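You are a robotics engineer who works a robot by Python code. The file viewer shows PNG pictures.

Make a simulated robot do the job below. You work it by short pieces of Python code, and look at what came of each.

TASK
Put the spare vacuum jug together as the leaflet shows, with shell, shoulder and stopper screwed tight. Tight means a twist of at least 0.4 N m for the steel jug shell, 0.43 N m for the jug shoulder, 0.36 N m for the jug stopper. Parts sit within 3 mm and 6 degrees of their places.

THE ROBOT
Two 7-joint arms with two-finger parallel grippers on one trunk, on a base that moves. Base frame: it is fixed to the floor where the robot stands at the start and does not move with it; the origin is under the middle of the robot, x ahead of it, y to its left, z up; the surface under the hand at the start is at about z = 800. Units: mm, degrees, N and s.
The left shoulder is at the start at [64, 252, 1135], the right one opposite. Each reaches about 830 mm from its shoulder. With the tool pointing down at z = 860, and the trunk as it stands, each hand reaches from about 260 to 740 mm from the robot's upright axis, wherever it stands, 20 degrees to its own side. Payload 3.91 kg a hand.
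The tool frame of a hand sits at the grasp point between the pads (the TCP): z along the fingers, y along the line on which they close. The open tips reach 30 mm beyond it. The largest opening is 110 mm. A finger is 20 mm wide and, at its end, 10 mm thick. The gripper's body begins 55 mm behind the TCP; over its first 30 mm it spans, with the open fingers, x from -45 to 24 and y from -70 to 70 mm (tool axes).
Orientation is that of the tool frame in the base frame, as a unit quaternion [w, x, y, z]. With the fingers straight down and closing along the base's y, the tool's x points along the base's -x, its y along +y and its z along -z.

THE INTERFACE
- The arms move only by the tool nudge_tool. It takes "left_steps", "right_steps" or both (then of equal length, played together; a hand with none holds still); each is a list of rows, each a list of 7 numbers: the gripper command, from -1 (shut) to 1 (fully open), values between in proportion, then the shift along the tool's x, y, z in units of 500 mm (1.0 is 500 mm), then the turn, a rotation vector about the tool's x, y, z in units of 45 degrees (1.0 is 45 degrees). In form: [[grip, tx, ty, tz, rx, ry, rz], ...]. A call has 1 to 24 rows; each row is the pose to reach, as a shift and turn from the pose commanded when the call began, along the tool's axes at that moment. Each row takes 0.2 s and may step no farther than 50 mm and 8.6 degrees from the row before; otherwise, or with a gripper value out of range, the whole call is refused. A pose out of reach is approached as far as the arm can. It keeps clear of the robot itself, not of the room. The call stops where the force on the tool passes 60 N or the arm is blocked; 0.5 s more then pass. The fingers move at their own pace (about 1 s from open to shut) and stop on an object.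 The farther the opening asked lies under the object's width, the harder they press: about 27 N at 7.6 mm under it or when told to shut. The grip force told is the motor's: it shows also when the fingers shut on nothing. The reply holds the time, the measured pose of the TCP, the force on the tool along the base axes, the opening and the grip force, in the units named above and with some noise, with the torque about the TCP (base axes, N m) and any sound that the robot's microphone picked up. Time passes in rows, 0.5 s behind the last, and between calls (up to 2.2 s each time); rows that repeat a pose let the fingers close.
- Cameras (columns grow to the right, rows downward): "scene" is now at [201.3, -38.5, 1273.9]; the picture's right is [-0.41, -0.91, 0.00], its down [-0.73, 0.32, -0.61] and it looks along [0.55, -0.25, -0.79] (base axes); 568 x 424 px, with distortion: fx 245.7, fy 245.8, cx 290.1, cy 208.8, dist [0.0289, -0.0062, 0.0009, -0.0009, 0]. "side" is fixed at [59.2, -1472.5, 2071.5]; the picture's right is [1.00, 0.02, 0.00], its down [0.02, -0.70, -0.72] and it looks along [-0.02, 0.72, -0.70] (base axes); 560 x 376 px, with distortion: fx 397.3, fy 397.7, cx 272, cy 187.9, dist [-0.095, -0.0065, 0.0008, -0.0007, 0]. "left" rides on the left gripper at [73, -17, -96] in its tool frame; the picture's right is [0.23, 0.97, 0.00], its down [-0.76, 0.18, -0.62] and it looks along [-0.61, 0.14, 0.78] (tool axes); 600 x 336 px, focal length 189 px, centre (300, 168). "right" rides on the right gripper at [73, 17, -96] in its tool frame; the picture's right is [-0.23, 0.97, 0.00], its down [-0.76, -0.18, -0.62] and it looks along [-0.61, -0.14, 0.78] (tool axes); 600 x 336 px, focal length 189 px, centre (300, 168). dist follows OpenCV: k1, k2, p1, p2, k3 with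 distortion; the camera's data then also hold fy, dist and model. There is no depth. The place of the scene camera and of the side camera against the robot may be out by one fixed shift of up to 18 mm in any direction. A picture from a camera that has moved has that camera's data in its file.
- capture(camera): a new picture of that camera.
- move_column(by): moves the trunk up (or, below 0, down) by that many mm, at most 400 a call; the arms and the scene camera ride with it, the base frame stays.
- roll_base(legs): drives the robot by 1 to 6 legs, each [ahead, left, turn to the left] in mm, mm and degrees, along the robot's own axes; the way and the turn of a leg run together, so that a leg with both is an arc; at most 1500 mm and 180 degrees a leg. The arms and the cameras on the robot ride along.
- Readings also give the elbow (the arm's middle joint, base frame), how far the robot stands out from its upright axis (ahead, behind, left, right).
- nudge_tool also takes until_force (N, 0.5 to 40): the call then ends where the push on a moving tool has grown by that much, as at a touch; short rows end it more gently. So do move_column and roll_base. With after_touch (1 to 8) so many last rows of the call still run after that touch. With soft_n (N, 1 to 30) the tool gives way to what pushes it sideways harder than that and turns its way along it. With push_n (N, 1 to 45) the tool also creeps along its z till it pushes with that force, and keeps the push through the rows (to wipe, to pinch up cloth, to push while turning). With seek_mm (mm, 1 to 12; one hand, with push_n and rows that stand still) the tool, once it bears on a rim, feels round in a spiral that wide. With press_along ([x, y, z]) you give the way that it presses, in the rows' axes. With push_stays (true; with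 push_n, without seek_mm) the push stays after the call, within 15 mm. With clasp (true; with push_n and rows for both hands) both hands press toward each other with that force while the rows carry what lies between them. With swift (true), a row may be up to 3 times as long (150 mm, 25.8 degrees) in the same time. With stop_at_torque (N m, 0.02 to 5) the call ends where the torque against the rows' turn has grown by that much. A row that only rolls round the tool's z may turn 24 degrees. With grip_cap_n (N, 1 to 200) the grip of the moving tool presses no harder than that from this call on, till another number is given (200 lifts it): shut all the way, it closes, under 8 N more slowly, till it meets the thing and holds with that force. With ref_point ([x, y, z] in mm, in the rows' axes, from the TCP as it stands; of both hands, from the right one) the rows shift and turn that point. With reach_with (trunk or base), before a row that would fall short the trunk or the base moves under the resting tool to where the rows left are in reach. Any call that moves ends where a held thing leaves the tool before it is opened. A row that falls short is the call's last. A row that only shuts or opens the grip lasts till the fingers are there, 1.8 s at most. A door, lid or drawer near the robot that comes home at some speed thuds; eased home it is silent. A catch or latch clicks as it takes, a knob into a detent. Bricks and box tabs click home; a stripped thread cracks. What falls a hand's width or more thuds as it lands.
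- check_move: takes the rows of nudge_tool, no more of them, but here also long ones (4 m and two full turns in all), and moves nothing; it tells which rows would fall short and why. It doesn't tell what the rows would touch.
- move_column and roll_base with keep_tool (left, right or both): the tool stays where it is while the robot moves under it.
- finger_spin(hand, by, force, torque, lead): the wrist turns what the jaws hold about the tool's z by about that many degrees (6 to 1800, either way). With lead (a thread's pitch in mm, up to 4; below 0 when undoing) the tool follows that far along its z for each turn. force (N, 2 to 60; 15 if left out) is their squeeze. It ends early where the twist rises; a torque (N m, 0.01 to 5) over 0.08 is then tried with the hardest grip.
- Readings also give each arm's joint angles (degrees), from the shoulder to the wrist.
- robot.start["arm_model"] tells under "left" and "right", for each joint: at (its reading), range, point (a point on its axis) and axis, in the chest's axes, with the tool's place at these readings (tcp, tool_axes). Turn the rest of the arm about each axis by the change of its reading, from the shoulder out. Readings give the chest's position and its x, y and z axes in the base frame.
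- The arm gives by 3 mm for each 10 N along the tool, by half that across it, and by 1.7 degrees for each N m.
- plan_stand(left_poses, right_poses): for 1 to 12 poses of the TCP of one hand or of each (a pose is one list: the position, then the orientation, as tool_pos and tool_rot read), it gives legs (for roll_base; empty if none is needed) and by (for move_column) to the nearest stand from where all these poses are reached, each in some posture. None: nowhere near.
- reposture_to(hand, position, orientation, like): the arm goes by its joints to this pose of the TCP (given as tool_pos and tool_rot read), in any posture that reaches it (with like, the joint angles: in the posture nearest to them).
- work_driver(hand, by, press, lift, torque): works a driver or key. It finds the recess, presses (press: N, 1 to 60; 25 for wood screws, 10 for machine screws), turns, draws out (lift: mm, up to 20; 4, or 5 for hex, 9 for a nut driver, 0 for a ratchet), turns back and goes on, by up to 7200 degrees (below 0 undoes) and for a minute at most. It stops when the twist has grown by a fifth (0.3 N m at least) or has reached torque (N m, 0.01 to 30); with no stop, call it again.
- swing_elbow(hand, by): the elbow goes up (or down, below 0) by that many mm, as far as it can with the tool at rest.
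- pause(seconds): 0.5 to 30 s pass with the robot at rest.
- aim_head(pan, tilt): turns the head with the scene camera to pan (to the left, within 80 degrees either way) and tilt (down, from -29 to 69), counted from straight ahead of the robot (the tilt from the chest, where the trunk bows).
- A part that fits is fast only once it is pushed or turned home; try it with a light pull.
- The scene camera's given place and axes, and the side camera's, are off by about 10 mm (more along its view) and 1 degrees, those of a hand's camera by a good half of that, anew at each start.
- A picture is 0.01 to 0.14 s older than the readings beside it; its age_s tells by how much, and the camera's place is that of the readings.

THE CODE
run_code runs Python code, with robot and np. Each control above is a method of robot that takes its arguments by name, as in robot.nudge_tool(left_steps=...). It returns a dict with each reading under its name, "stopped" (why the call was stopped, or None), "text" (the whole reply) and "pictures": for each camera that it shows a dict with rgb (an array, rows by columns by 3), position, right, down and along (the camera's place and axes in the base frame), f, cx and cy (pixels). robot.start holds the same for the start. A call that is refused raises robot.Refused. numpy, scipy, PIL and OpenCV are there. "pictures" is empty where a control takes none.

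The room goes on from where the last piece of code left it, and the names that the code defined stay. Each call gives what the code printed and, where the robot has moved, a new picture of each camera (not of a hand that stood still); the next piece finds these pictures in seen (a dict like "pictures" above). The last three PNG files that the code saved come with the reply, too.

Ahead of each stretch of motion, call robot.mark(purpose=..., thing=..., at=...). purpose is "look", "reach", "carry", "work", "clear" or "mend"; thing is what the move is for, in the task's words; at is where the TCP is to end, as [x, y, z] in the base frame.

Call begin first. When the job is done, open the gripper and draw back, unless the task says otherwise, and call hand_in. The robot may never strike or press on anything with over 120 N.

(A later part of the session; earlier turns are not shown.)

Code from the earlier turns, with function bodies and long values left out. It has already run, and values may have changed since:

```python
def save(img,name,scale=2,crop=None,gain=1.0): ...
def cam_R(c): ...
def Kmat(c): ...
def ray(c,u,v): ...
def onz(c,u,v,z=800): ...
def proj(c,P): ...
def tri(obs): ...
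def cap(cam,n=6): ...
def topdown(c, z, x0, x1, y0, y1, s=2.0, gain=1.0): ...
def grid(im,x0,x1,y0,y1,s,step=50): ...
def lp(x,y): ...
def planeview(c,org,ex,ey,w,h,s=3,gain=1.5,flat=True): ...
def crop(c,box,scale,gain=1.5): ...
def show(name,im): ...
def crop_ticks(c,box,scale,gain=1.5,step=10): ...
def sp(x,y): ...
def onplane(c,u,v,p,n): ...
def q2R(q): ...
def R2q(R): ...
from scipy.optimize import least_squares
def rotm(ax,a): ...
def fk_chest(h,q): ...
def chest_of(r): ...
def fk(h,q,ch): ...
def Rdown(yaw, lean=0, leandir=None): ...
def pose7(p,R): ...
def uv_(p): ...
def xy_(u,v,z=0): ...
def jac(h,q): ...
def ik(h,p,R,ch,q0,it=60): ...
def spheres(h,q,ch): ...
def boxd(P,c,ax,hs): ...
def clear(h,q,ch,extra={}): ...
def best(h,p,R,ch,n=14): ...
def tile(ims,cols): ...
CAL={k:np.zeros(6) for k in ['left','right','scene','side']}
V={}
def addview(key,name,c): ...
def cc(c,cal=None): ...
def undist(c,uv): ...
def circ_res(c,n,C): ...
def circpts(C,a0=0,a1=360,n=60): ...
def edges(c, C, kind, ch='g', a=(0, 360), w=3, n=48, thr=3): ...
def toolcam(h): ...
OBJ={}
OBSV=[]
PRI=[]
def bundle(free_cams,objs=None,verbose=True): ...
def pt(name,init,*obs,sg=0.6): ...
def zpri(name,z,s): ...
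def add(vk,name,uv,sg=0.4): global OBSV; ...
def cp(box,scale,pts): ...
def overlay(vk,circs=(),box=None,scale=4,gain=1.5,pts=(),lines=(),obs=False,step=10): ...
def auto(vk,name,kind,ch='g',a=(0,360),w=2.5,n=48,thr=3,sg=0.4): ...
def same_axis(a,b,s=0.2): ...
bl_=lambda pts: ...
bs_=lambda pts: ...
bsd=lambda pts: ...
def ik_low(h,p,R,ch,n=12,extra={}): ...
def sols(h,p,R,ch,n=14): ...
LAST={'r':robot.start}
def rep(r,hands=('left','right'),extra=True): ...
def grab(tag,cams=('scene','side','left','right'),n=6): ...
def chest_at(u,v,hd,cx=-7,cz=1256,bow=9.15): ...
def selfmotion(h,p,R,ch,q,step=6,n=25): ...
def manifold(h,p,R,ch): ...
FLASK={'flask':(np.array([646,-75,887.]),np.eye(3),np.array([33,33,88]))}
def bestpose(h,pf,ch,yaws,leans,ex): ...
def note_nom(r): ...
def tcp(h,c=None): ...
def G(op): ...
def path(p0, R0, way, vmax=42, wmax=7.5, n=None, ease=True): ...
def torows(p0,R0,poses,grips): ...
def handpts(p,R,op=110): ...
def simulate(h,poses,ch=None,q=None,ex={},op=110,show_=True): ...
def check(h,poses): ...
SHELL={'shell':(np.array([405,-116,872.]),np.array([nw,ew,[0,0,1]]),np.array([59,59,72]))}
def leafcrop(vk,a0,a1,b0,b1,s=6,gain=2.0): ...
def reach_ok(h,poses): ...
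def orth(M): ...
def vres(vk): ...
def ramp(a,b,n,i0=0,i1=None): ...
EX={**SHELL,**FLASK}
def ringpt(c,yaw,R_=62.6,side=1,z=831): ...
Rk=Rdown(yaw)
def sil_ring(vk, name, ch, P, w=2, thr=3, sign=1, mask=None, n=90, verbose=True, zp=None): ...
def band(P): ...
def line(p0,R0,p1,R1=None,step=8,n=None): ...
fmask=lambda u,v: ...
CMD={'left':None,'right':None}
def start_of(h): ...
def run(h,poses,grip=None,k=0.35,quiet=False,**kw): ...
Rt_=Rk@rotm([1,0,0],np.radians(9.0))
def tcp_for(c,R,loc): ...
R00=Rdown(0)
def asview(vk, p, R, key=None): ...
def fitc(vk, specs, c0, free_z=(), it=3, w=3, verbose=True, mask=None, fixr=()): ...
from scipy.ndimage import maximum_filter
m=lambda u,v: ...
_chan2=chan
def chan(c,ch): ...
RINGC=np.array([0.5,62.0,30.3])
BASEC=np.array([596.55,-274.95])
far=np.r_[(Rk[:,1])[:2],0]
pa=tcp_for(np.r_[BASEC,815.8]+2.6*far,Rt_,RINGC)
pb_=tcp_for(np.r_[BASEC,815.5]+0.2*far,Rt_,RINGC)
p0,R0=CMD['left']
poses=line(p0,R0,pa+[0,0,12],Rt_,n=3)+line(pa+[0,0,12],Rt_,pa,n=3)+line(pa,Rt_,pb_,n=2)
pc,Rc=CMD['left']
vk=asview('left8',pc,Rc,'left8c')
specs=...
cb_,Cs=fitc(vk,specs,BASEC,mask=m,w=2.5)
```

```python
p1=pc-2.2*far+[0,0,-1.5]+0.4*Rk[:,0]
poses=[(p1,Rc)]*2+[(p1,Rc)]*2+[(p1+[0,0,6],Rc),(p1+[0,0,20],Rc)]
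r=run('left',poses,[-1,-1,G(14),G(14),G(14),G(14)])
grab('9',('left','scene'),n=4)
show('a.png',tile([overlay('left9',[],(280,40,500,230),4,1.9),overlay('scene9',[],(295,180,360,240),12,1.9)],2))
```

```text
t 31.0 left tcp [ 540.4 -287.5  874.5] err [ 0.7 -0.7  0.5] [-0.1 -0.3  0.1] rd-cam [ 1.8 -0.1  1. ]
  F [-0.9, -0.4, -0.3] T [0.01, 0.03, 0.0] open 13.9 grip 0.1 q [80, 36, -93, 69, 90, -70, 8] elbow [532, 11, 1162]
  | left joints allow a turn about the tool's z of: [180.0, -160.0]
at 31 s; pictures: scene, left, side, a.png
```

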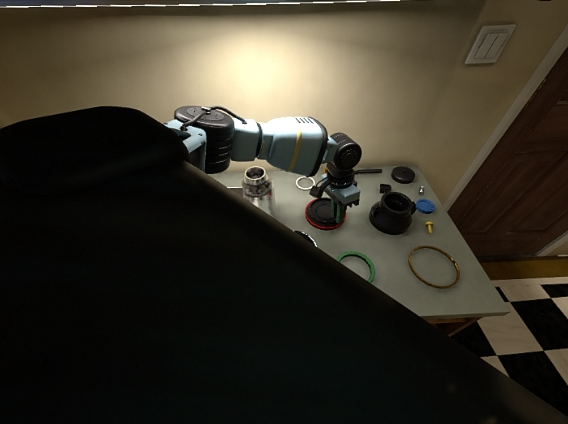

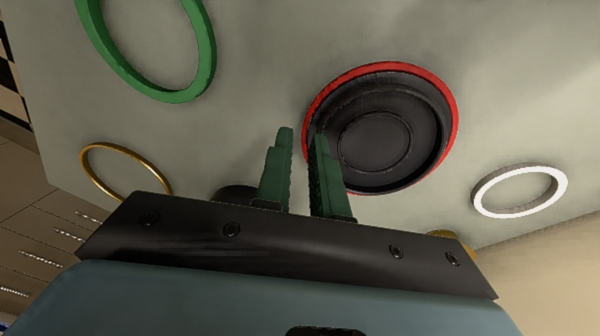

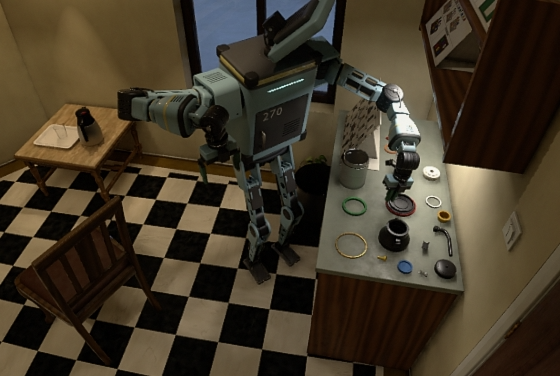

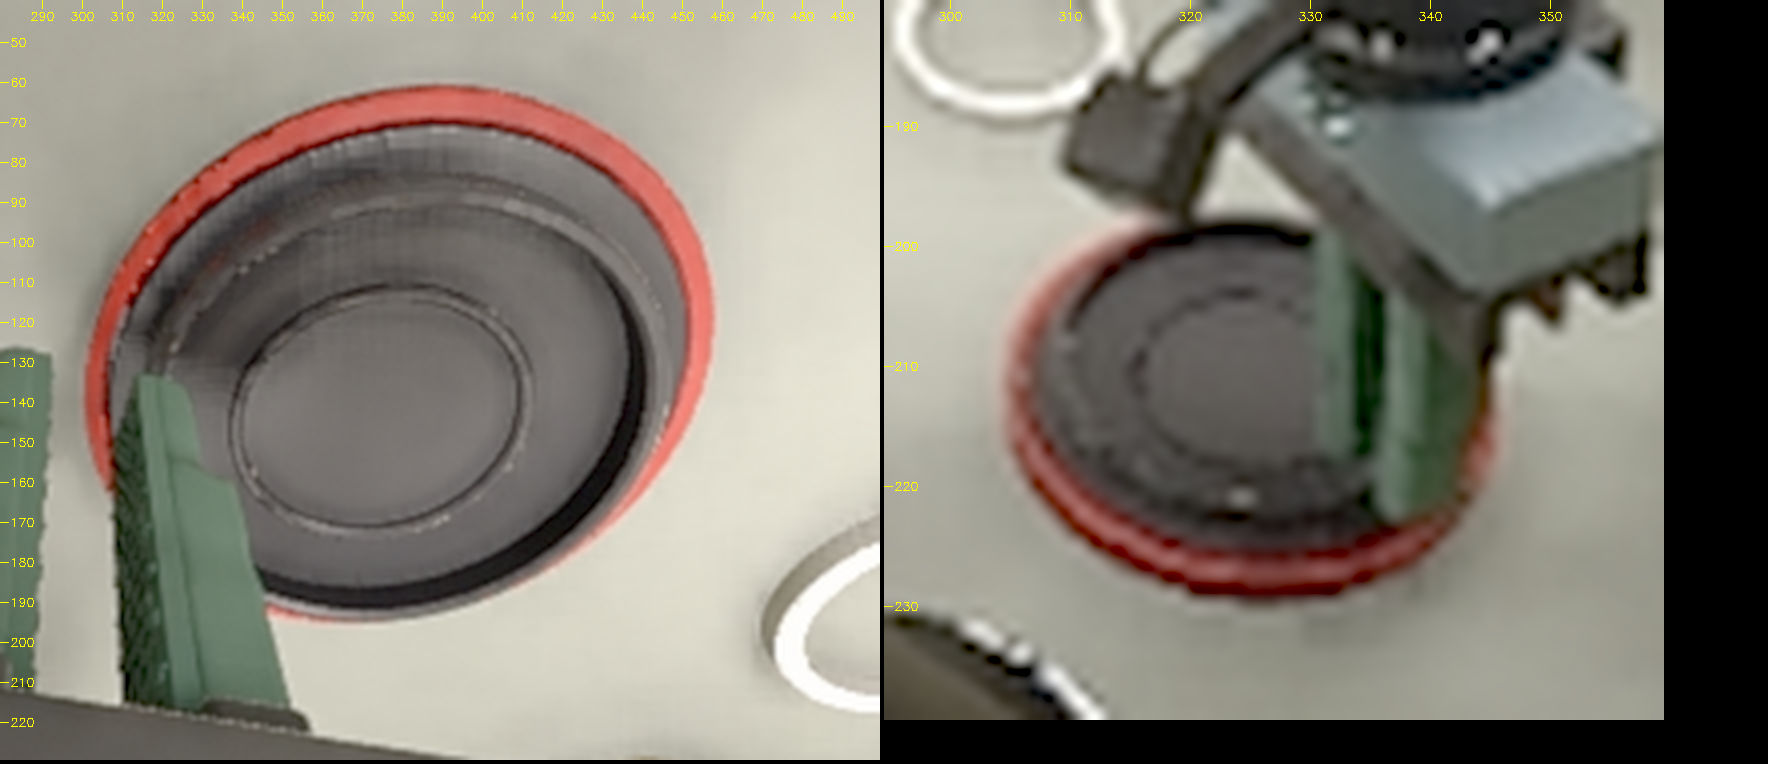

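```python
pc,Rc=CMD['left'];vk=asview('left9',pc,Rc,'left9c')
m9=lambda u,v:not(u<356 and v>130 and u>306)
cb_,Cs=fitc(vk,specs[1:],BASEC,mask=m9,w=2.5)
print(fitc(vk,[[808,64.3,'-','nred',(-100,40),4],[802,64.3,'-','nred',(60,190),4],[808,59.6,'+','nred',(70,190),4]],cb_,free_z=(0,1,2),fixr=(0,1,2),mask=m9)[0]-cb_)
c=cc(V[vk])
for a0 in range(-90,200,30):
    near=55<a0<215
    uv=edges(c,[*cb_,802 if near else 808,64.3],'-','nred',a=(a0-10,a0+10),n=8,thr=3)
    if len(uv):
        zs=np.arange(795,820,.1);rr=[np.mean(circ_res(c,undist(c,uv),[*cb_,z,64.3])) for z in zs];print(a0,'bottom' if near else 'top',zs[np.argmin(np.abs(rr))].round(1),end=' | ')
sc9=cc(V['scene9'])
show('a.png',tile([overlay(vk,[[*cb_,802,64.3],[*cb_,808,64.3],[*cb_,808,59.6]],(295,55,465,200),5,1.9),overlay('scene9',[[*cb_,800,64.],[*cb_,808,64.3],[*cb_,821,49]],(300,192,352,235),16,1.9)],2))
```

```text
left9c centre [ 597.59 -274.74] r [48.79 49.74 30.09 31.09] z [821.  811.3 811.1 812.6] n [50, 39, 39, 60] rms 0.26
left9c centre [ 595.67 -274.54] r [64.3 64.3 59.6] z [811.55 810.28 818.83] n [29, 60, 52] rms 0.45
[-1.9190122   0.19980723]
-60 top 810.5 | -30 top 809.8 | 0 top 809.5 | 30 top 808.8 | 60 bottom 809.2 | 90 bottom 816.1 | 120 bottom 800.9 | 150 bottom 799.3 | 180 bottom 795.0 |
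at 31 s; pictures: a.png
```

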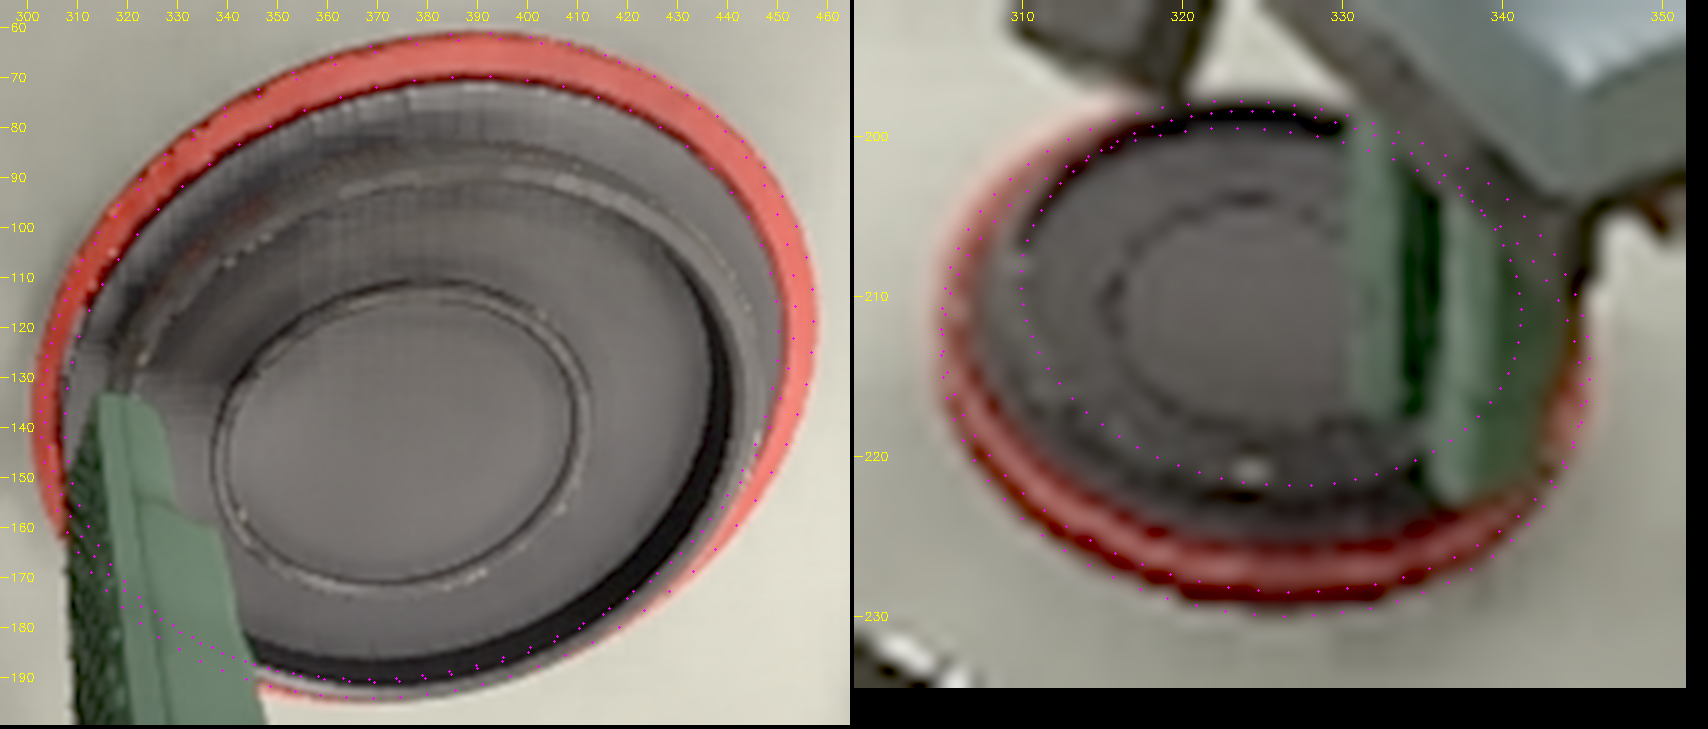

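```python
for t in '789':
    for vk in ('left'+t+'c','left'+t):
        w_=sil_ring(vk,'w','g',[752.4,-251.8,800,806,28,35],zp=(800,.05),thr=5,sign=1,w=4,verbose=False)
        a,_=fitc(vk,[[806,31.8,'ridge','g',(0,360),2]],[752.4,-251.8],w=5,verbose=False)
        wc,Cw=fitc(vk,[[806,35,'-','g',(0,360),8],[806,28.5,'+','g',(0,360),8]],a,w=3,verbose=False)
        g_=sil_ring(vk,'g','R',[393.1,-285.1,800,808,42,52.5],zp=(800,.05),thr=5,sign=-1,w=4,verbose=False)
        print(vk,'white',wc.round(2),np.round([C[3] for C in Cw],2),'green',g_.round(2))
```

```text
left7c white [ 750.75 -253.62] [34.52 28.27] green [ 394.73 -284.93  800.    809.31   42.05   52.16]
left7 white [ 750.25 -254.2 ] [34.34 28.12] green [ 394.1  -286.54  800.    809.38   42.47   52.65]
left8c white [ 746.76 -252.7 ] [34.06 27.88] green [ 393.37 -285.24  800.    810.02   42.32   52.06]
left8 white [ 748.93 -252.23] [34.3  28.09] green [ 393.62 -284.81  800.    810.02   42.44   52.23]
left9c white [ 747.83 -252.82] [34.13 27.92] green [ 392.98 -285.31  800.    809.58   42.54   52.57]
left9 white [ 750.02 -253.41] [34.42 28.15] green [ 393.85 -285.93  800.    809.45   42.35   52.46]
at 31 s; pictures: none, as the robot has not moved
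```

```python
def leg_to(u,v,hd_rel):
    x,y,hd=LAST['r']['robot x, y, heading'];t=(hd_rel-11)-hd;d=xy_(u,v)[:2]-[x,y]
    a=np.radians(hd+t/2);s=1 if abs(t)<1e-3 else np.radians(t/2)/np.sin(np.radians(t/2))
    return [float(s*(d[0]*np.cos(a)+d[1]*np.sin(a))),float(s*(-d[0]*np.sin(a)+d[1]*np.cos(a))),float(t)]
def robT(r=None):
    x,y,hd=(r or LAST['r'])['robot x, y, heading'];return np.array([x,y,0]),rotm([0,0,1],np.radians(hd))
def roll(u,v,hd_rel):
    r=robot.roll_base(legs=[leg_to(u,v,hd_rel)]);LAST['r']=r
    for h in CMD:
        p,R=tcp(h);CMD[h]=((p+np.array(r[h+'_tool_pos'])-[.8,0,1.2])/2,orth(R+q2R(r[h+'_tool_rot'])))
    print('rolled',r['stopped'],r['robot x, y, heading'],uv_(r['robot x, y, heading']).round(0),{h:CMD[h][0].round(0) for h in CMD});return r
p0,R0=CMD['left']
poses=path(p0,R0,[(np.array([515,-262,1000.]),Rk),(np.array([425,-165,1115.]),Rk)])
q=simulate('left',poses,ex=EX,op=14)
for hd in (-30,-10,20,45):
    ch=chest_at(-290,480,hd);print(hd,{k:round(v) for k,v in clear('left',q,ch).items()},{k:round(v) for k,v in clear('right',np.array(LAST['r']['right_joint angles']),ch).items()})
print(leg_to(-287,420,45))
if reach_ok('left',poses):
    robot.mark(purpose='clear',thing='red base ring',at=[425,-165,1115])
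    r=run('left',poses)
    robot.mark(purpose='reach',thing='blue flask pad',at=[547,-597,835])
    r=roll(-287,420,45)
    r=robot.aim_head(pan=-58,tilt=50);LAST['r']=r
```

```text
rows 9 end q [105.  56. -88. 124.  97. -94.  45.] elbow [ 566.  108. 1279.] {'leaflet': (47, 0), 'cabinet': (46, 8), 'wall': (193, 0), 'counter': (66, 0), 'shell': (54, 0), 'flask': (84, 0)}
-30 {'leaflet': 119, 'cabinet': 103, 'wall': 324, 'counter': 359} {'leaflet': 699, 'cabinet': 494, 'wall': 719, 'counter': 482}
-10 {'leaflet': 104, 'cabinet': 165, 'wall': 377, 'counter': 359} {'leaflet': 581, 'cabinet': 338, 'wall': 566, 'counter': 443}
20 {'leaflet': 206, 'cabinet': 302, 'wall': 530, 'counter': 360} {'leaflet': 383, 'cabinet': 144, 'wall': 365, 'counter': 440}
45 {'leaflet': 343, 'cabinet': 472, 'wall': 693, 'counter': 398} {'leaflet': 231, 'cabinet': 58, 'wall': 273, 'counter': 437}
[-2.135016899703627, -128.98790466257066, 88.0]
t 33.1 left tcp [ 426.8 -165.3 1116.3] err [ 1.8 -0.3  1.3] [ 0.1 -0.2  0.1] rd-cam [ 1.2  1.9 -0.5]
  F [0.6, 0.7, -0.1] T [0.01, 0.01, -0.01] open 13.9 grip 0.1 q [106, 56, -88, 124, 97, -94, 45] elbow [571, 110, 1280]
  | left joints allow a turn about the tool's z of: [210.0, -130.0]
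rolled None [6.6, -126.7, 34.3] [-286.  423.] {'left': array([ 167.,  269., 1115.]), 'right': array([ 470., -299., 1195.])}
at 39 s; pictures: scene, right, left, side
```

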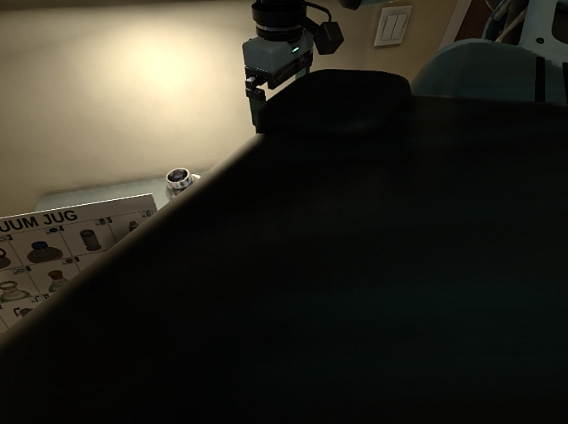

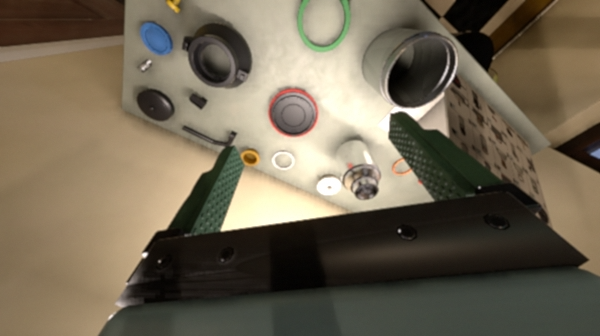

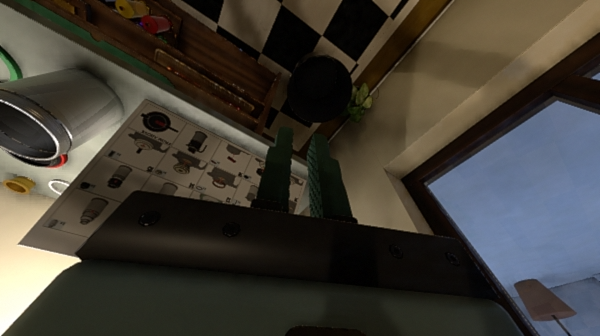

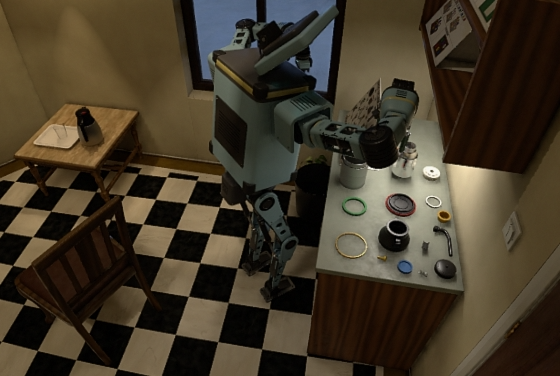

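```python
r=robot.aim_head(pan=-25,tilt=52);LAST['r']=r
grab('10',('right','scene','side'),n=5)
print(V['scene10']['position'])
show('a.png',overlay('right10',['shelltop','s_top','green_m','white','f_top',[596.8,-274.7,821,49]],(120,0,480,210),4.5,1.6,pts=['blue','pinhead']))
```

```text
[ 113.4 -102.5 1403.9]
at 41 s; pictures: scene, side, a.png
```

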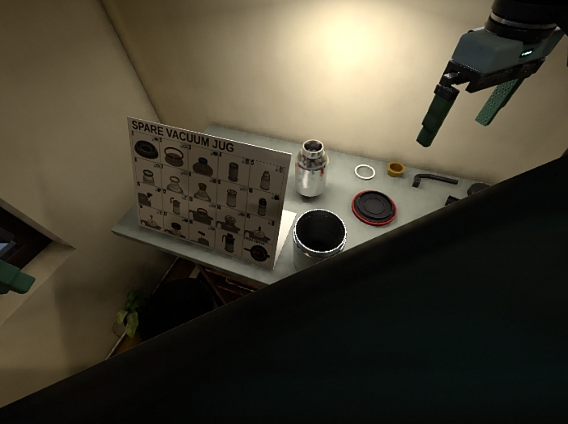

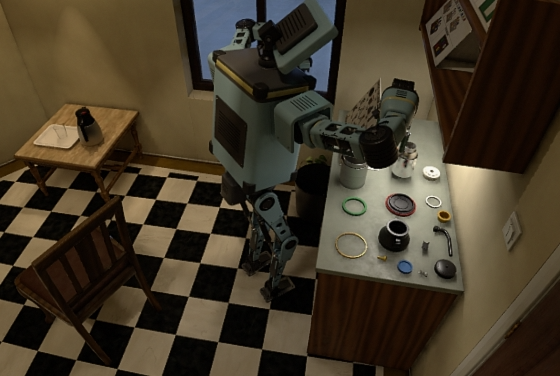

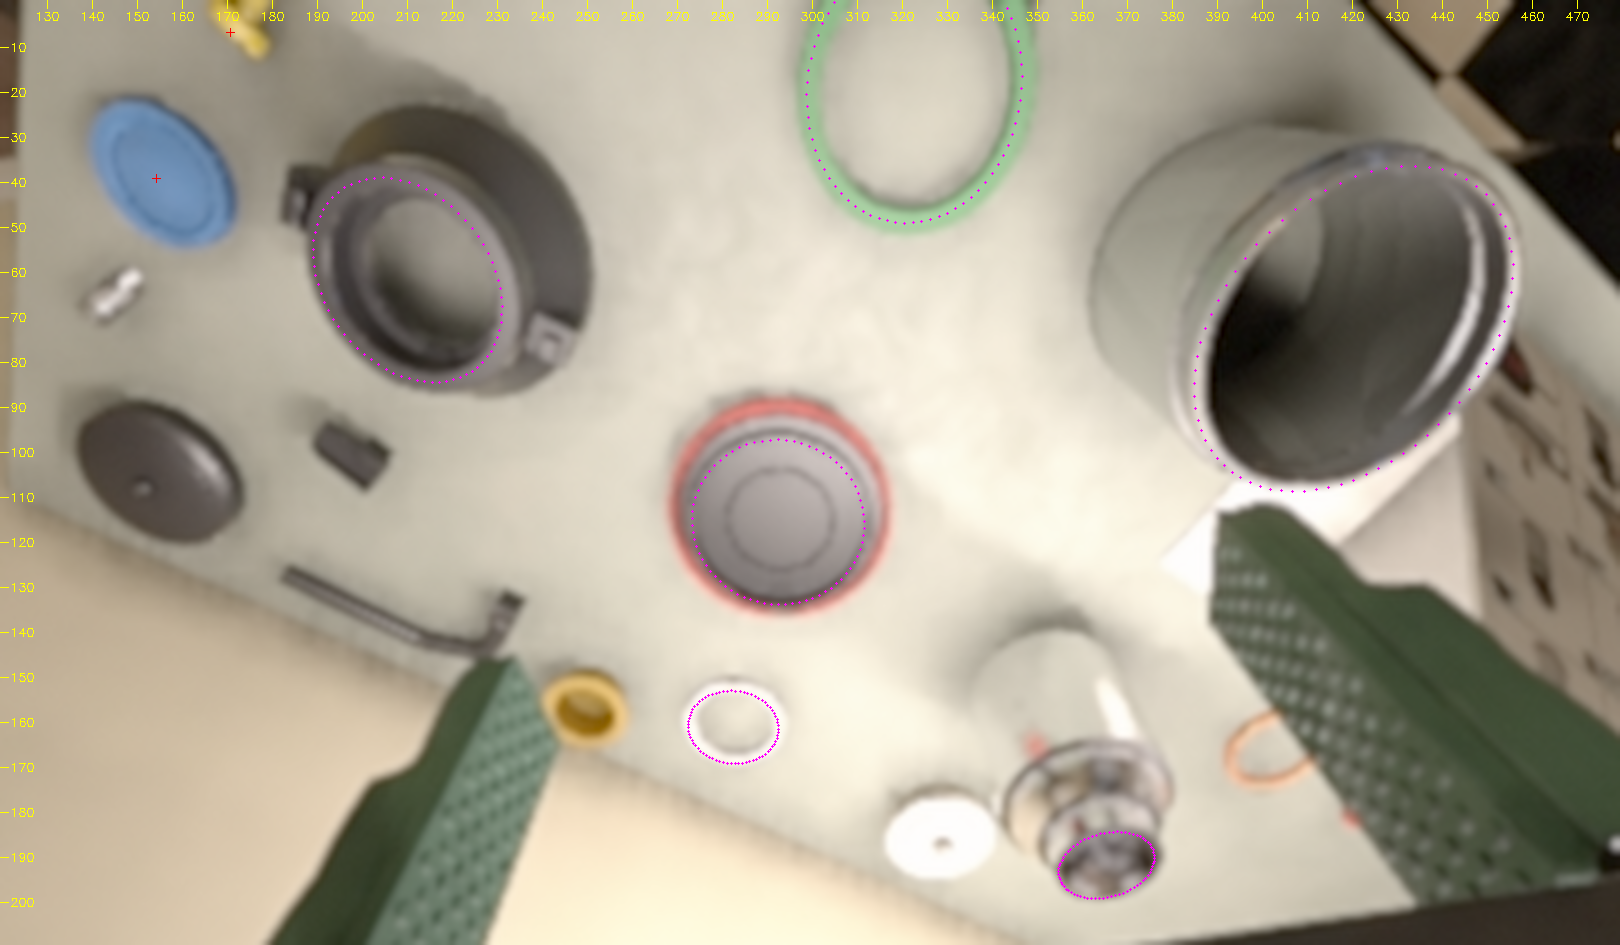

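```python
auto('right10','shelltop','ridge',w=3,thr=8);auto('right10','green_m','ridge','green',w=2.5,thr=1,sg=.7);auto('right10','b_seat','valley',w=2,thr=1);auto('right10','white','ridge',w=1.5,thr=1,sg=.6)
auto('scene10','shelltop','ridge',w=4,thr=8);auto('scene10','white','ridge',w=2.5,thr=3,sg=.5)
OBSV.append(('right10','blue',np.array(cp((120,0),4.5,[(160,176)])),1))
OBSV[:]=[o for o in OBSV if o[1]!='red'];OBJ.pop('red');PRI[:]=[p for p in PRI if 'red' not in p[0]]
bundle(['left','right','scene','side'],verbose=False)
for k in CAL: print(k,CAL[k].round(2))
print(OBJ['blue'],vres('right10'),vres('scene10'))
SHO={'shoulder':(np.array([531,-463,838.]),np.eye(3),np.array([48,60,39]))}
EX={**SHELL,**FLASK,**SHO}
p0,R0=CMD['right'];Rb=Rdown(-5);pb=np.r_[OBJ['blue'][:2],885]
poses=path(p0,R0,[(np.array([520,-540,1000.]),Rdown(5)),(pb,Rb)])
q=simulate('right',poses,ex=EX,op=75);simulate('right',[(pb-[0,0,52],Rb)],q=q,ex=EX,op=75)
if reach_ok('right',poses):
    robot.mark(purpose='reach',thing='blue flask pad',at=[pb[0],pb[1],833])
    r=run('right',poses,ramp(1,G(74),len(poses),2,7),k=.5)
    grab('11',('right',),n=8)
    show('a.png',overlay('right11',[],(200,0,440,210),6,1.6))
```

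```text
left [ 0.72 -0.87  3.1  -0.04  0.06 -0.55]
right [-9.18 -0.16  7.88  0.33  0.73 -0.15]
scene [-2.47  8.2  -1.57 -0.68 -0.49  0.11]
side [ 7.020e+00  1.029e+01  2.266e+01  1.800e-01 -1.000e-02  3.900e-01]
[ 546.06424688 -596.49833753  808.35490363] [('shelltop', 42, 0.78), ('green_m', 33, 0.36), ('b_seat', 48, 0.19), ('white', 48, 0.36)] [('shelltop', 48, 0.41), ('white', 48, 0.06)]
rows 12 end q [ 44. 101. -83.  86. 107. -45.  18.] elbow [ 322. -618. 1286.] {'leaflet': (258, 0), 'cabinet': (24, 4), 'wall': (165, 11), 'counter': (55, 11), 'shell': (229, 0), 'flask': (291, 0), 'shoulder': (21, 10)}
rows 1 end q [ 43.  95. -86.  80. 108. -40.  16.] elbow [ 340. -608. 1253.] {'leaflet': (464, 0), 'cabinet': (135, 0), 'wall': (165, 0), 'counter': (3, 0), 'shell': (346, 0), 'flask': (412, 0), 'shoulder': (11, 0)}
t 44.1 right tcp [ 544.7 -597.3  884.8] err [-1.3 -0.8 -0.2] [0.1 0.1 0. ] rd-cam [ 1.2  2.2 -0.8]
  F [0.2, 0.3, 0.1] T [0.01, 0.02, -0.04] open 73.9 grip 0.1 q [43, 101, -81, 86, 107, -45, 17] elbow [323, -618, 1289]
  | right joints allow a turn about the tool's z of: [150.0, -190.0]
at 44 s; pictures: scene, right, side, a.png
```

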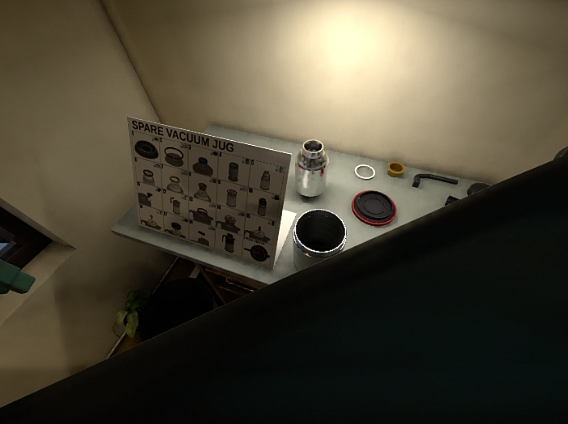

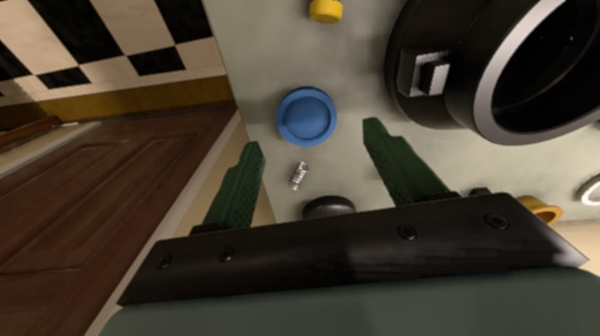

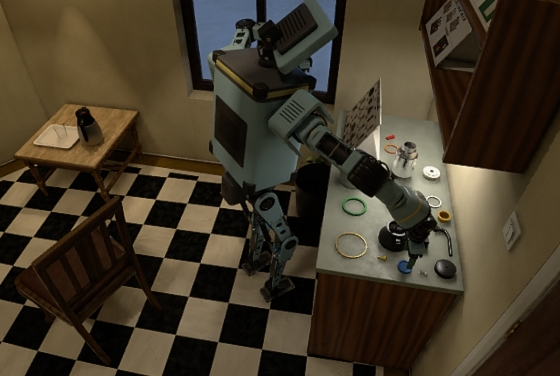

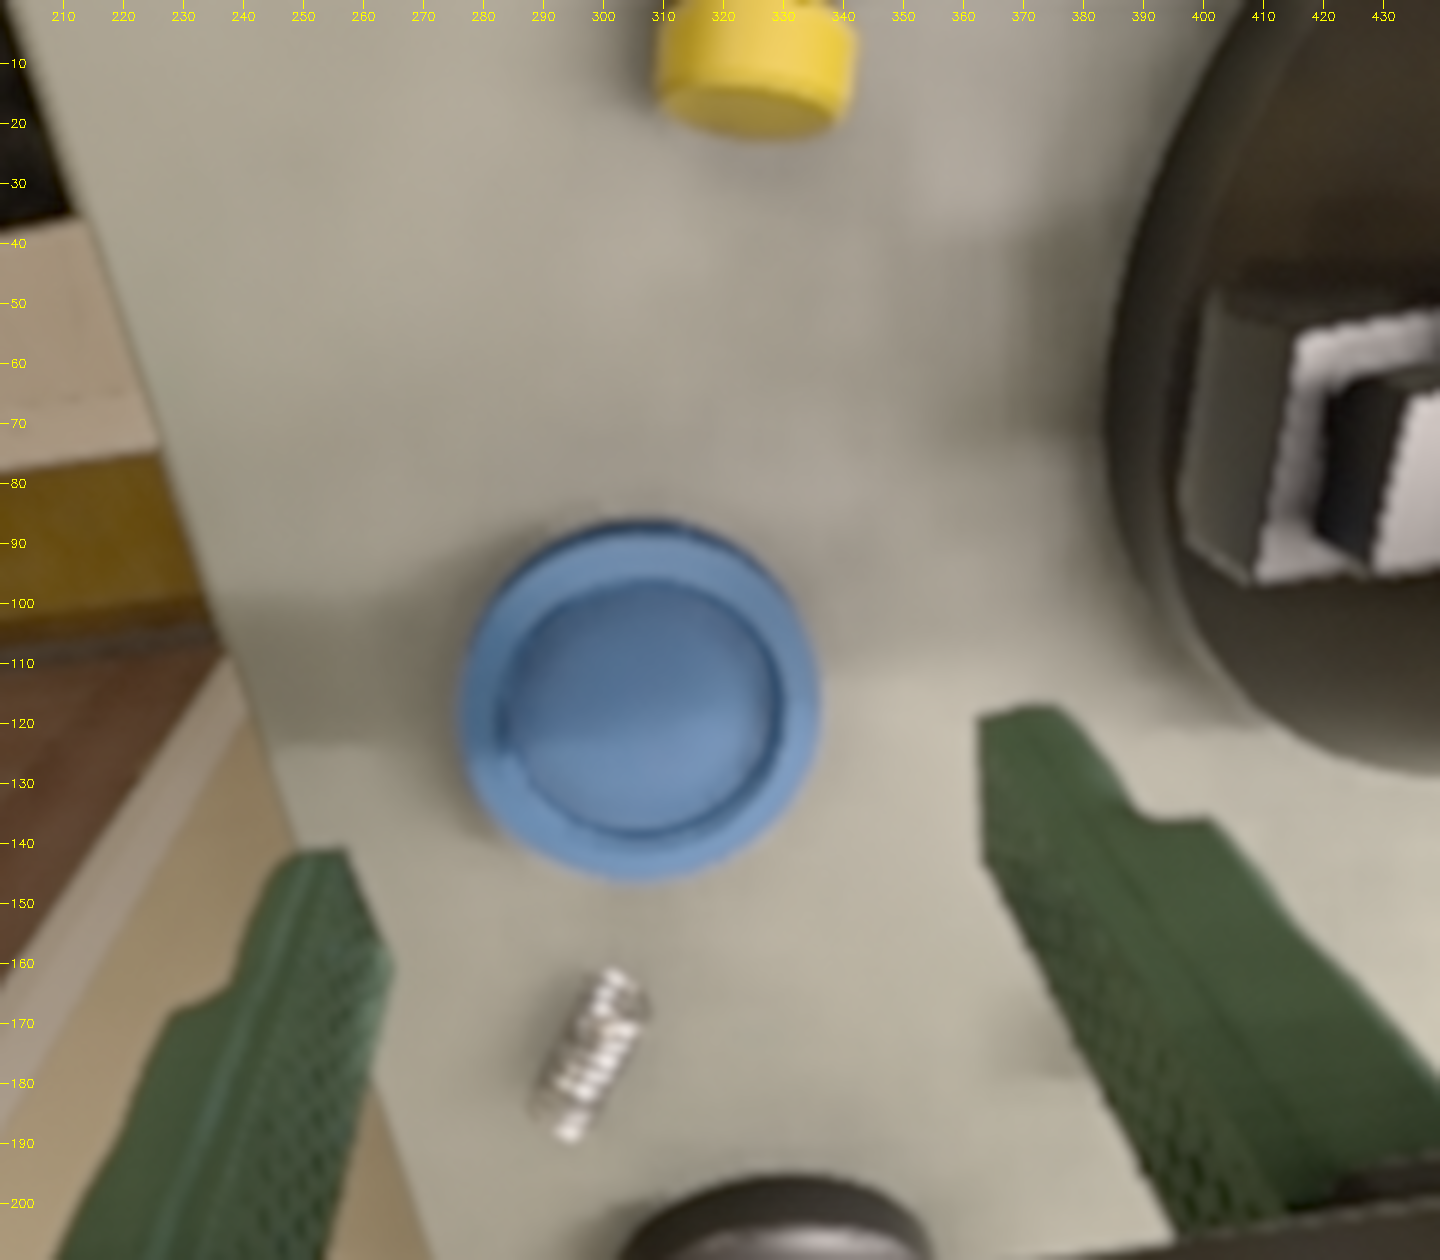

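```python
def sil_disc(vk,ch,P,sign=1,w=3,thr=3,mask=None,z0=800,fixz=False,verbose=True):
    c=cc(V[vk]);o=c['position'];P=np.array(P,float) # cx,cy,ztop,r
    z1=P[2]
    for it in range(3):
        D=[]
        for top in (0,1):
            z=P[2] if top else z0;uv=edges(c,[P[0],P[1],z,P[3]],'-' if sign>0 else '+',ch,w=w,n=90,thr=thr)
            if not len(uv): continue
            X=np.array([onz(c,u,v,z) for u,v in uv]);f=((o[:2]-X[:,:2])*(X[:,:2]-P[:2])/P[3]).sum(1);keep=(f<-3) if top else (f>3)
            if mask is not None: keep&=np.array([mask(u,v) for u,v in uv])
            if keep.sum(): D.append((top,undist(c,uv[keep])))
        s=least_squares(lambda x:np.concatenate([circ_res(c,d,[x[0],x[1],x[2] if t else z0,x[3]]) for t,d in D]+[[(x[2]-z1)/(.01 if fixz else 3)]]),P,loss='soft_l1',f_scale=.3);P=s.x;w=1.6
    if verbose: print(vk,P.round(2),[len(d) for t,d in D],np.sqrt(np.mean(s.fun**2)).round(2))
    return P
pc,Rc=CMD['right'];vk=asview('right11',pc,Rc,'right11c')
BL_=sil_disc(vk,'R',[546,-596.5,809,28.5],sign=-1)
BL_=sil_disc('right10','R',[546,-596.5,809,28.5],sign=-1)
for z in (807,808,809,810,811): BL_=sil_disc(vk,'R',[546,-596.5,z,28.5],sign=-1,fixz=True)
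```

```text
right11c [ 548.52 -599.24  809.21   28.02] [33, 51] 0.22
right10 [ 545.35 -597.28  804.08   29.6 ] [42, 48] 0.47
right11c [ 549.18 -599.41  807.     28.59] [33, 51] 0.27
right11c [ 548.88 -599.33  808.     28.32] [33, 51] 0.24
right11c [ 548.58 -599.25  809.     28.08] [33, 51] 0.22
right11c [ 548.27 -599.15  810.     27.82] [33, 51] 0.22
right11c [ 547.99 -599.07  811.     27.58] [33, 51] 0.25
at 44 s; pictures: none, as the robot has not moved
```

```python
def descend_close(h,p1,R1,op,close=-1,step=22):
    p0,R0=CMD[h];d=np.linalg.norm(np.array(p1)-p0)
    poses=path(p0,R0,[(np.array(p1,float),R1)],vmax=step,n=max(3,int(np.ceil(d/step+1.3))))
    return run(h,poses+[poses[-1]]*2,[op]*(len(poses)+1)+[close],k=.4)
pg=np.array([548.5,-599.2,833.5])
r=descend_close('right',pg,Rb,G(74))
if 52<r['right_opening']<59:
    p0,R0=CMD['right'];Rb2=Rdown(10);ph=np.array([596.8,-274.7,868])
    poses=path(p0,R0,[(p0+[0,-4,50],Rb),(np.array([575,-540,935.]),Rb),(np.array([597,-370,930.]),Rb2),(ph,Rb2)])
    q=simulate('right',poses,ex=EX,op=56)
    if reach_ok('right',poses):
        robot.mark(purpose='carry',thing='blue flask pad',at=[596.8,-274.7,845])
        r=run('right',poses,k=.5)
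        grab('12',('right','scene'),n=6)
        show('a.png',overlay('right12',[[596.8,-274.7,821,49],[596.8,-274.7,812,30]],(210,50,400,210),6,1.8))
```

```text
t 46.3 right tcp [ 548.9 -599.5  834.8] err [ 0.4 -0.3  1.3] [ 0.2  0.2 -0.1] rd-cam [-1.1  1.8  0.5]
  F [0.2, 0.7, 0.5] T [0.01, 0.01, 0.01] open 55.3 grip 27.1 q [41, 94, -84, 79, 109, -40, 15] elbow [340, -606, 1253]
  | right joints allow a turn about the tool's z of: [150.0, -180.0]
rows 12 end q [ 52.  66. -61.  91.  71. -75.  47.] elbow [ 414. -508. 1145.] {'leaflet': (197, 11), 'cabinet': (76, 3), 'wall': (141, 6), 'counter': (28, 0), 'shell': (78, 11), 'flask': (86, 11), 'shoulder': (20, 2)}
t 49.3 right tcp [ 596.6 -274.1  866.4] err [-0.2  0.6 -1.6] [-0.  -0.  -0.1] rd-cam [ 0.6  0.2 -0.5]
  F [0.7, 0.8, -1.0] T [0.02, -0.02, -0.03] open 55.3 grip 27.0 q [53, 66, -64, 91, 72, -74, 48] elbow [418, -507, 1148]
  | right joints allow a turn about the tool's z of: [120.0, -220.0]
at 49 s; pictures: scene, right, side, a.png
```

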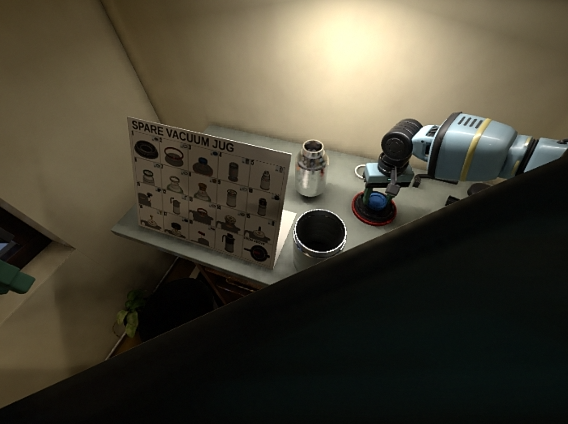

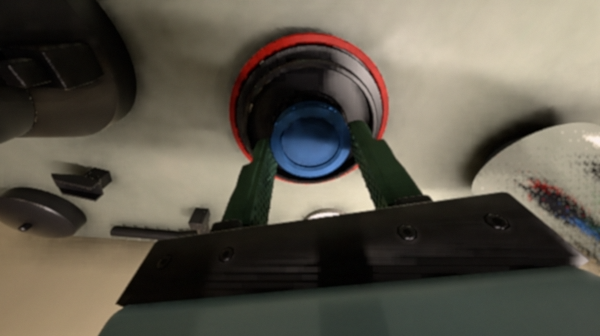

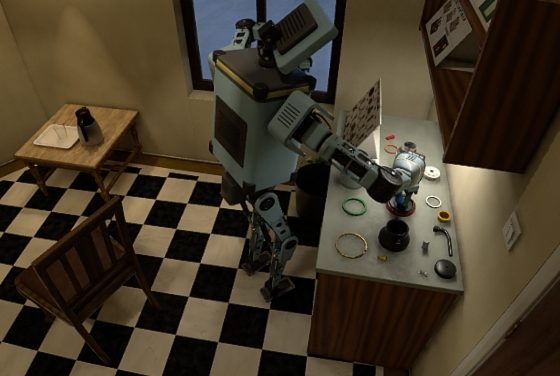

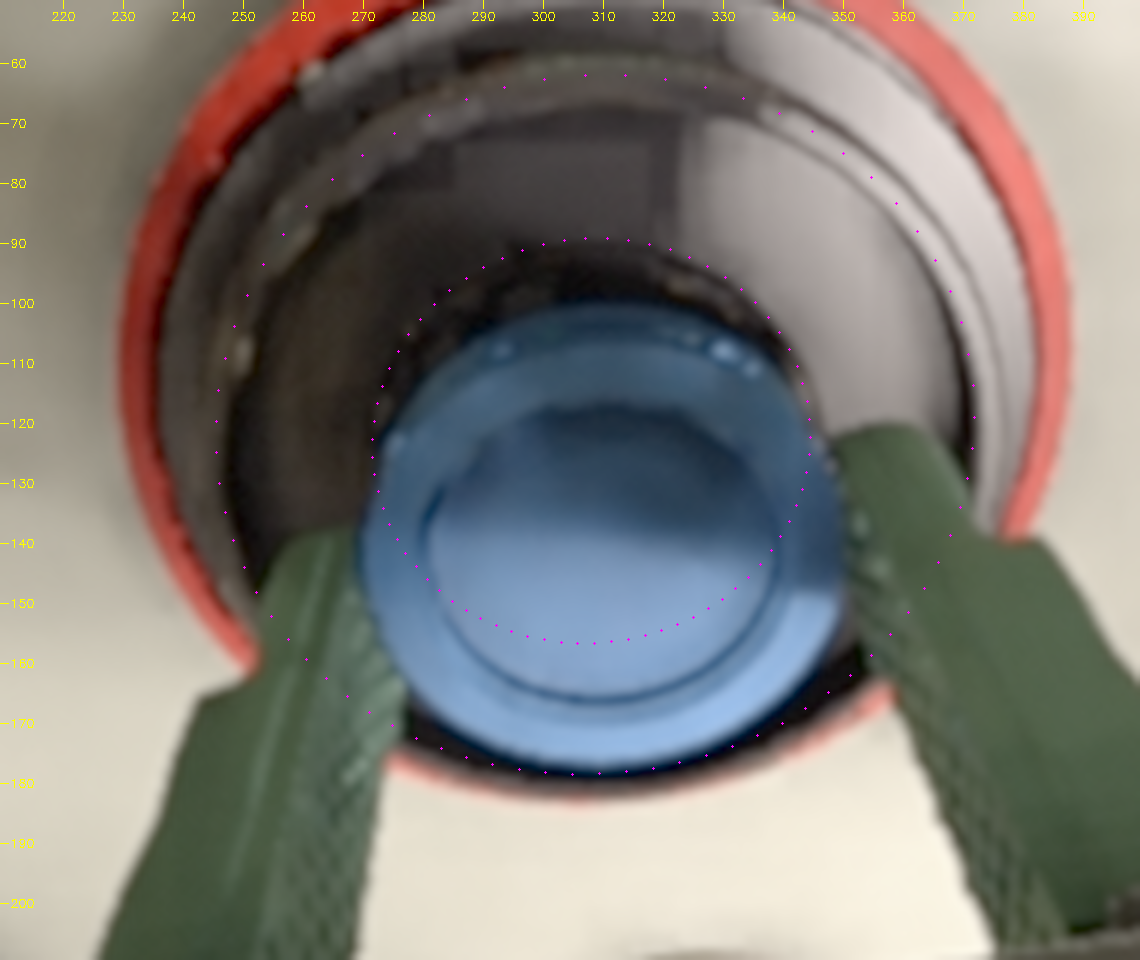

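```python
def fitrigid(vk,specs,c0,it=3,w=4,mask=None,dz0=0,sdz=10,verbose=True):
    c=cc(V[vk]);x=np.r_[c0[:2],dz0].astype(float)
    for k in range(it):
        D=[]
        for s in specs:
            uv=edges(c,[x[0],x[1],s[0]+x[2],s[1]],s[2],s[3],a=s[4],w=w if k==0 else 2,n=60,thr=s[5])
            if mask is not None and len(uv): uv=uv[np.array([mask(u,v) for u,v in uv])]
            D.append(undist(c,uv) if len(uv) else None)
        rr=lambda y:[circ_res(c,d,[y[0],y[1],s[0]+y[2],s[1]]) for s,d in zip(specs,D) if d is not None]
        s_=least_squares(lambda y:np.concatenate(rr(y)+[[(y[2]-dz0)/sdz]]),x,loss='soft_l1',f_scale=.3);x=s_.x
    if verbose: print(vk,'centre',x[:2].round(2),'dz',x[2].round(2),'n',[0 if d is None else len(d) for d in D],'mean res',[round(float(a.mean()),2) for a in rr(x)],'rms',np.sqrt(np.mean(s_.fun**2)).round(2))
    return x
pc,Rc=CMD['right'];vk=asview('right12',pc,Rc,'right12c');print(pc,cc(V[vk])['position'])
mm=lambda u,v:v<120 or (u<250 and v<155) or (u>376 and v<135) or (v>181 and 280<u<345)
x=fitrigid(vk,[[809,64.3,'-','nred',(-110,130),3],[803,64.3,'-','nred',(140,250),3]],[596.8,-274.7],mask=mm)
x=fitrigid(vk,[[809,64.3,'+','G',(-110,130),3],[803,64.3,'+','G',(140,250),3]],[596.8,-274.7],mask=mm)
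x=fitrigid(vk,[[821,49,'+','lg',(-110,100),2]],[598,-274.7],mask=lambda u,v:mm(u,v) or (v>165 and 279<u<355 and not 295<u<325))
vt=asview('right12',[0,0,0],R00)
y=fitrigid(vt,[[-25.5,28.3,'-','blue',(-80,80),3],[-34.5,28.3,'-','blue',(120,240),3]],[0,0],w=3)
y=fitrigid(vt,[[-25.5,28.3,'-','B',(-70,70),3],[-34.5,28.3,'-','B',(130,230),3]],[0,0],w=3)
tcr=cc(toolcam('right'));print(proj(tcr,[[10,-27.65,30],[10,27.65,30],[-10,-27.65,30]]))
```

```text
[ 596.69356562 -274.37780503  867.22133975] [ 526.10739931 -279.65260277  956.94193872]
right12c centre [ 597.46 -275.14] dz 2.94 n [33, 60] mean res [-0.24, 0.08] rms 0.44
right12c centre [ 597.3  -274.95] dz 2.85 n [33, 52] mean res [-0.03, 0.16] rms 0.64
right12c centre [ 598.45 -274.31] dz 1.5 n [23] mean res [0.0] rms 0.24
right12t centre [-0.97 -0.1 ] dz 2.84 n [60, 58] mean res [-0.06, -0.05] rms 0.42
right12t centre [-0.85 -0.13] dz 2.47 n [60, 60] mean res [-0.01, -0.13] rms 0.38
[[269.57729149 137.37591425]
 [347.74605707 121.34526115]
 [277.65996447 159.5870993 ]]
at 49 s; pictures: none, as the robot has not moved
```

```python
def touch_down(h,p1,R1,f=4,slow=12,step=2.5,**kw):
    p0,R0=CMD[h];p1=np.array(p1,float);pm=p1+[0,0,slow]
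    poses=(line(p0,R0,pm,R1,step=8) if p0[2]>pm[2]+1 else [(np.r_[p1[:2],p0[2]],R1)]);poses+=line(poses[-1][0],R1,p1,step=step)
    return run(h,poses,until_force=f,**kw)
r=touch_down('right',[598.6,-274.6,840],Rb2,f=6)
grab('13',('right',),n=6)
show('a.png',overlay('right13',[],(210,50,410,220),5,1.9))
```

```text
t 51.2 right tcp [ 599.3 -275.3  848.3] err [ 0.7 -0.7  8.3] [-0.1  0.  -0.1] rd-cam [0.7 1.1 0.3]
  F [-0.8, -0.6, 0.4] T [0.01, 0.02, 0.01] open 55.3 grip 27.2 q [52, 64, -64, 88, 71, -73, 47] elbow [416, -498, 1139]
  | right joints allow a turn about the tool's z of: [130.0, -220.0]
  | stopped in row 6 (right hand): the force on the tool changed by as much as was asked; the commanded pose now lies on the row's line, as far along as the tool got
at 51 s; pictures: scene, right, side, a.png
```

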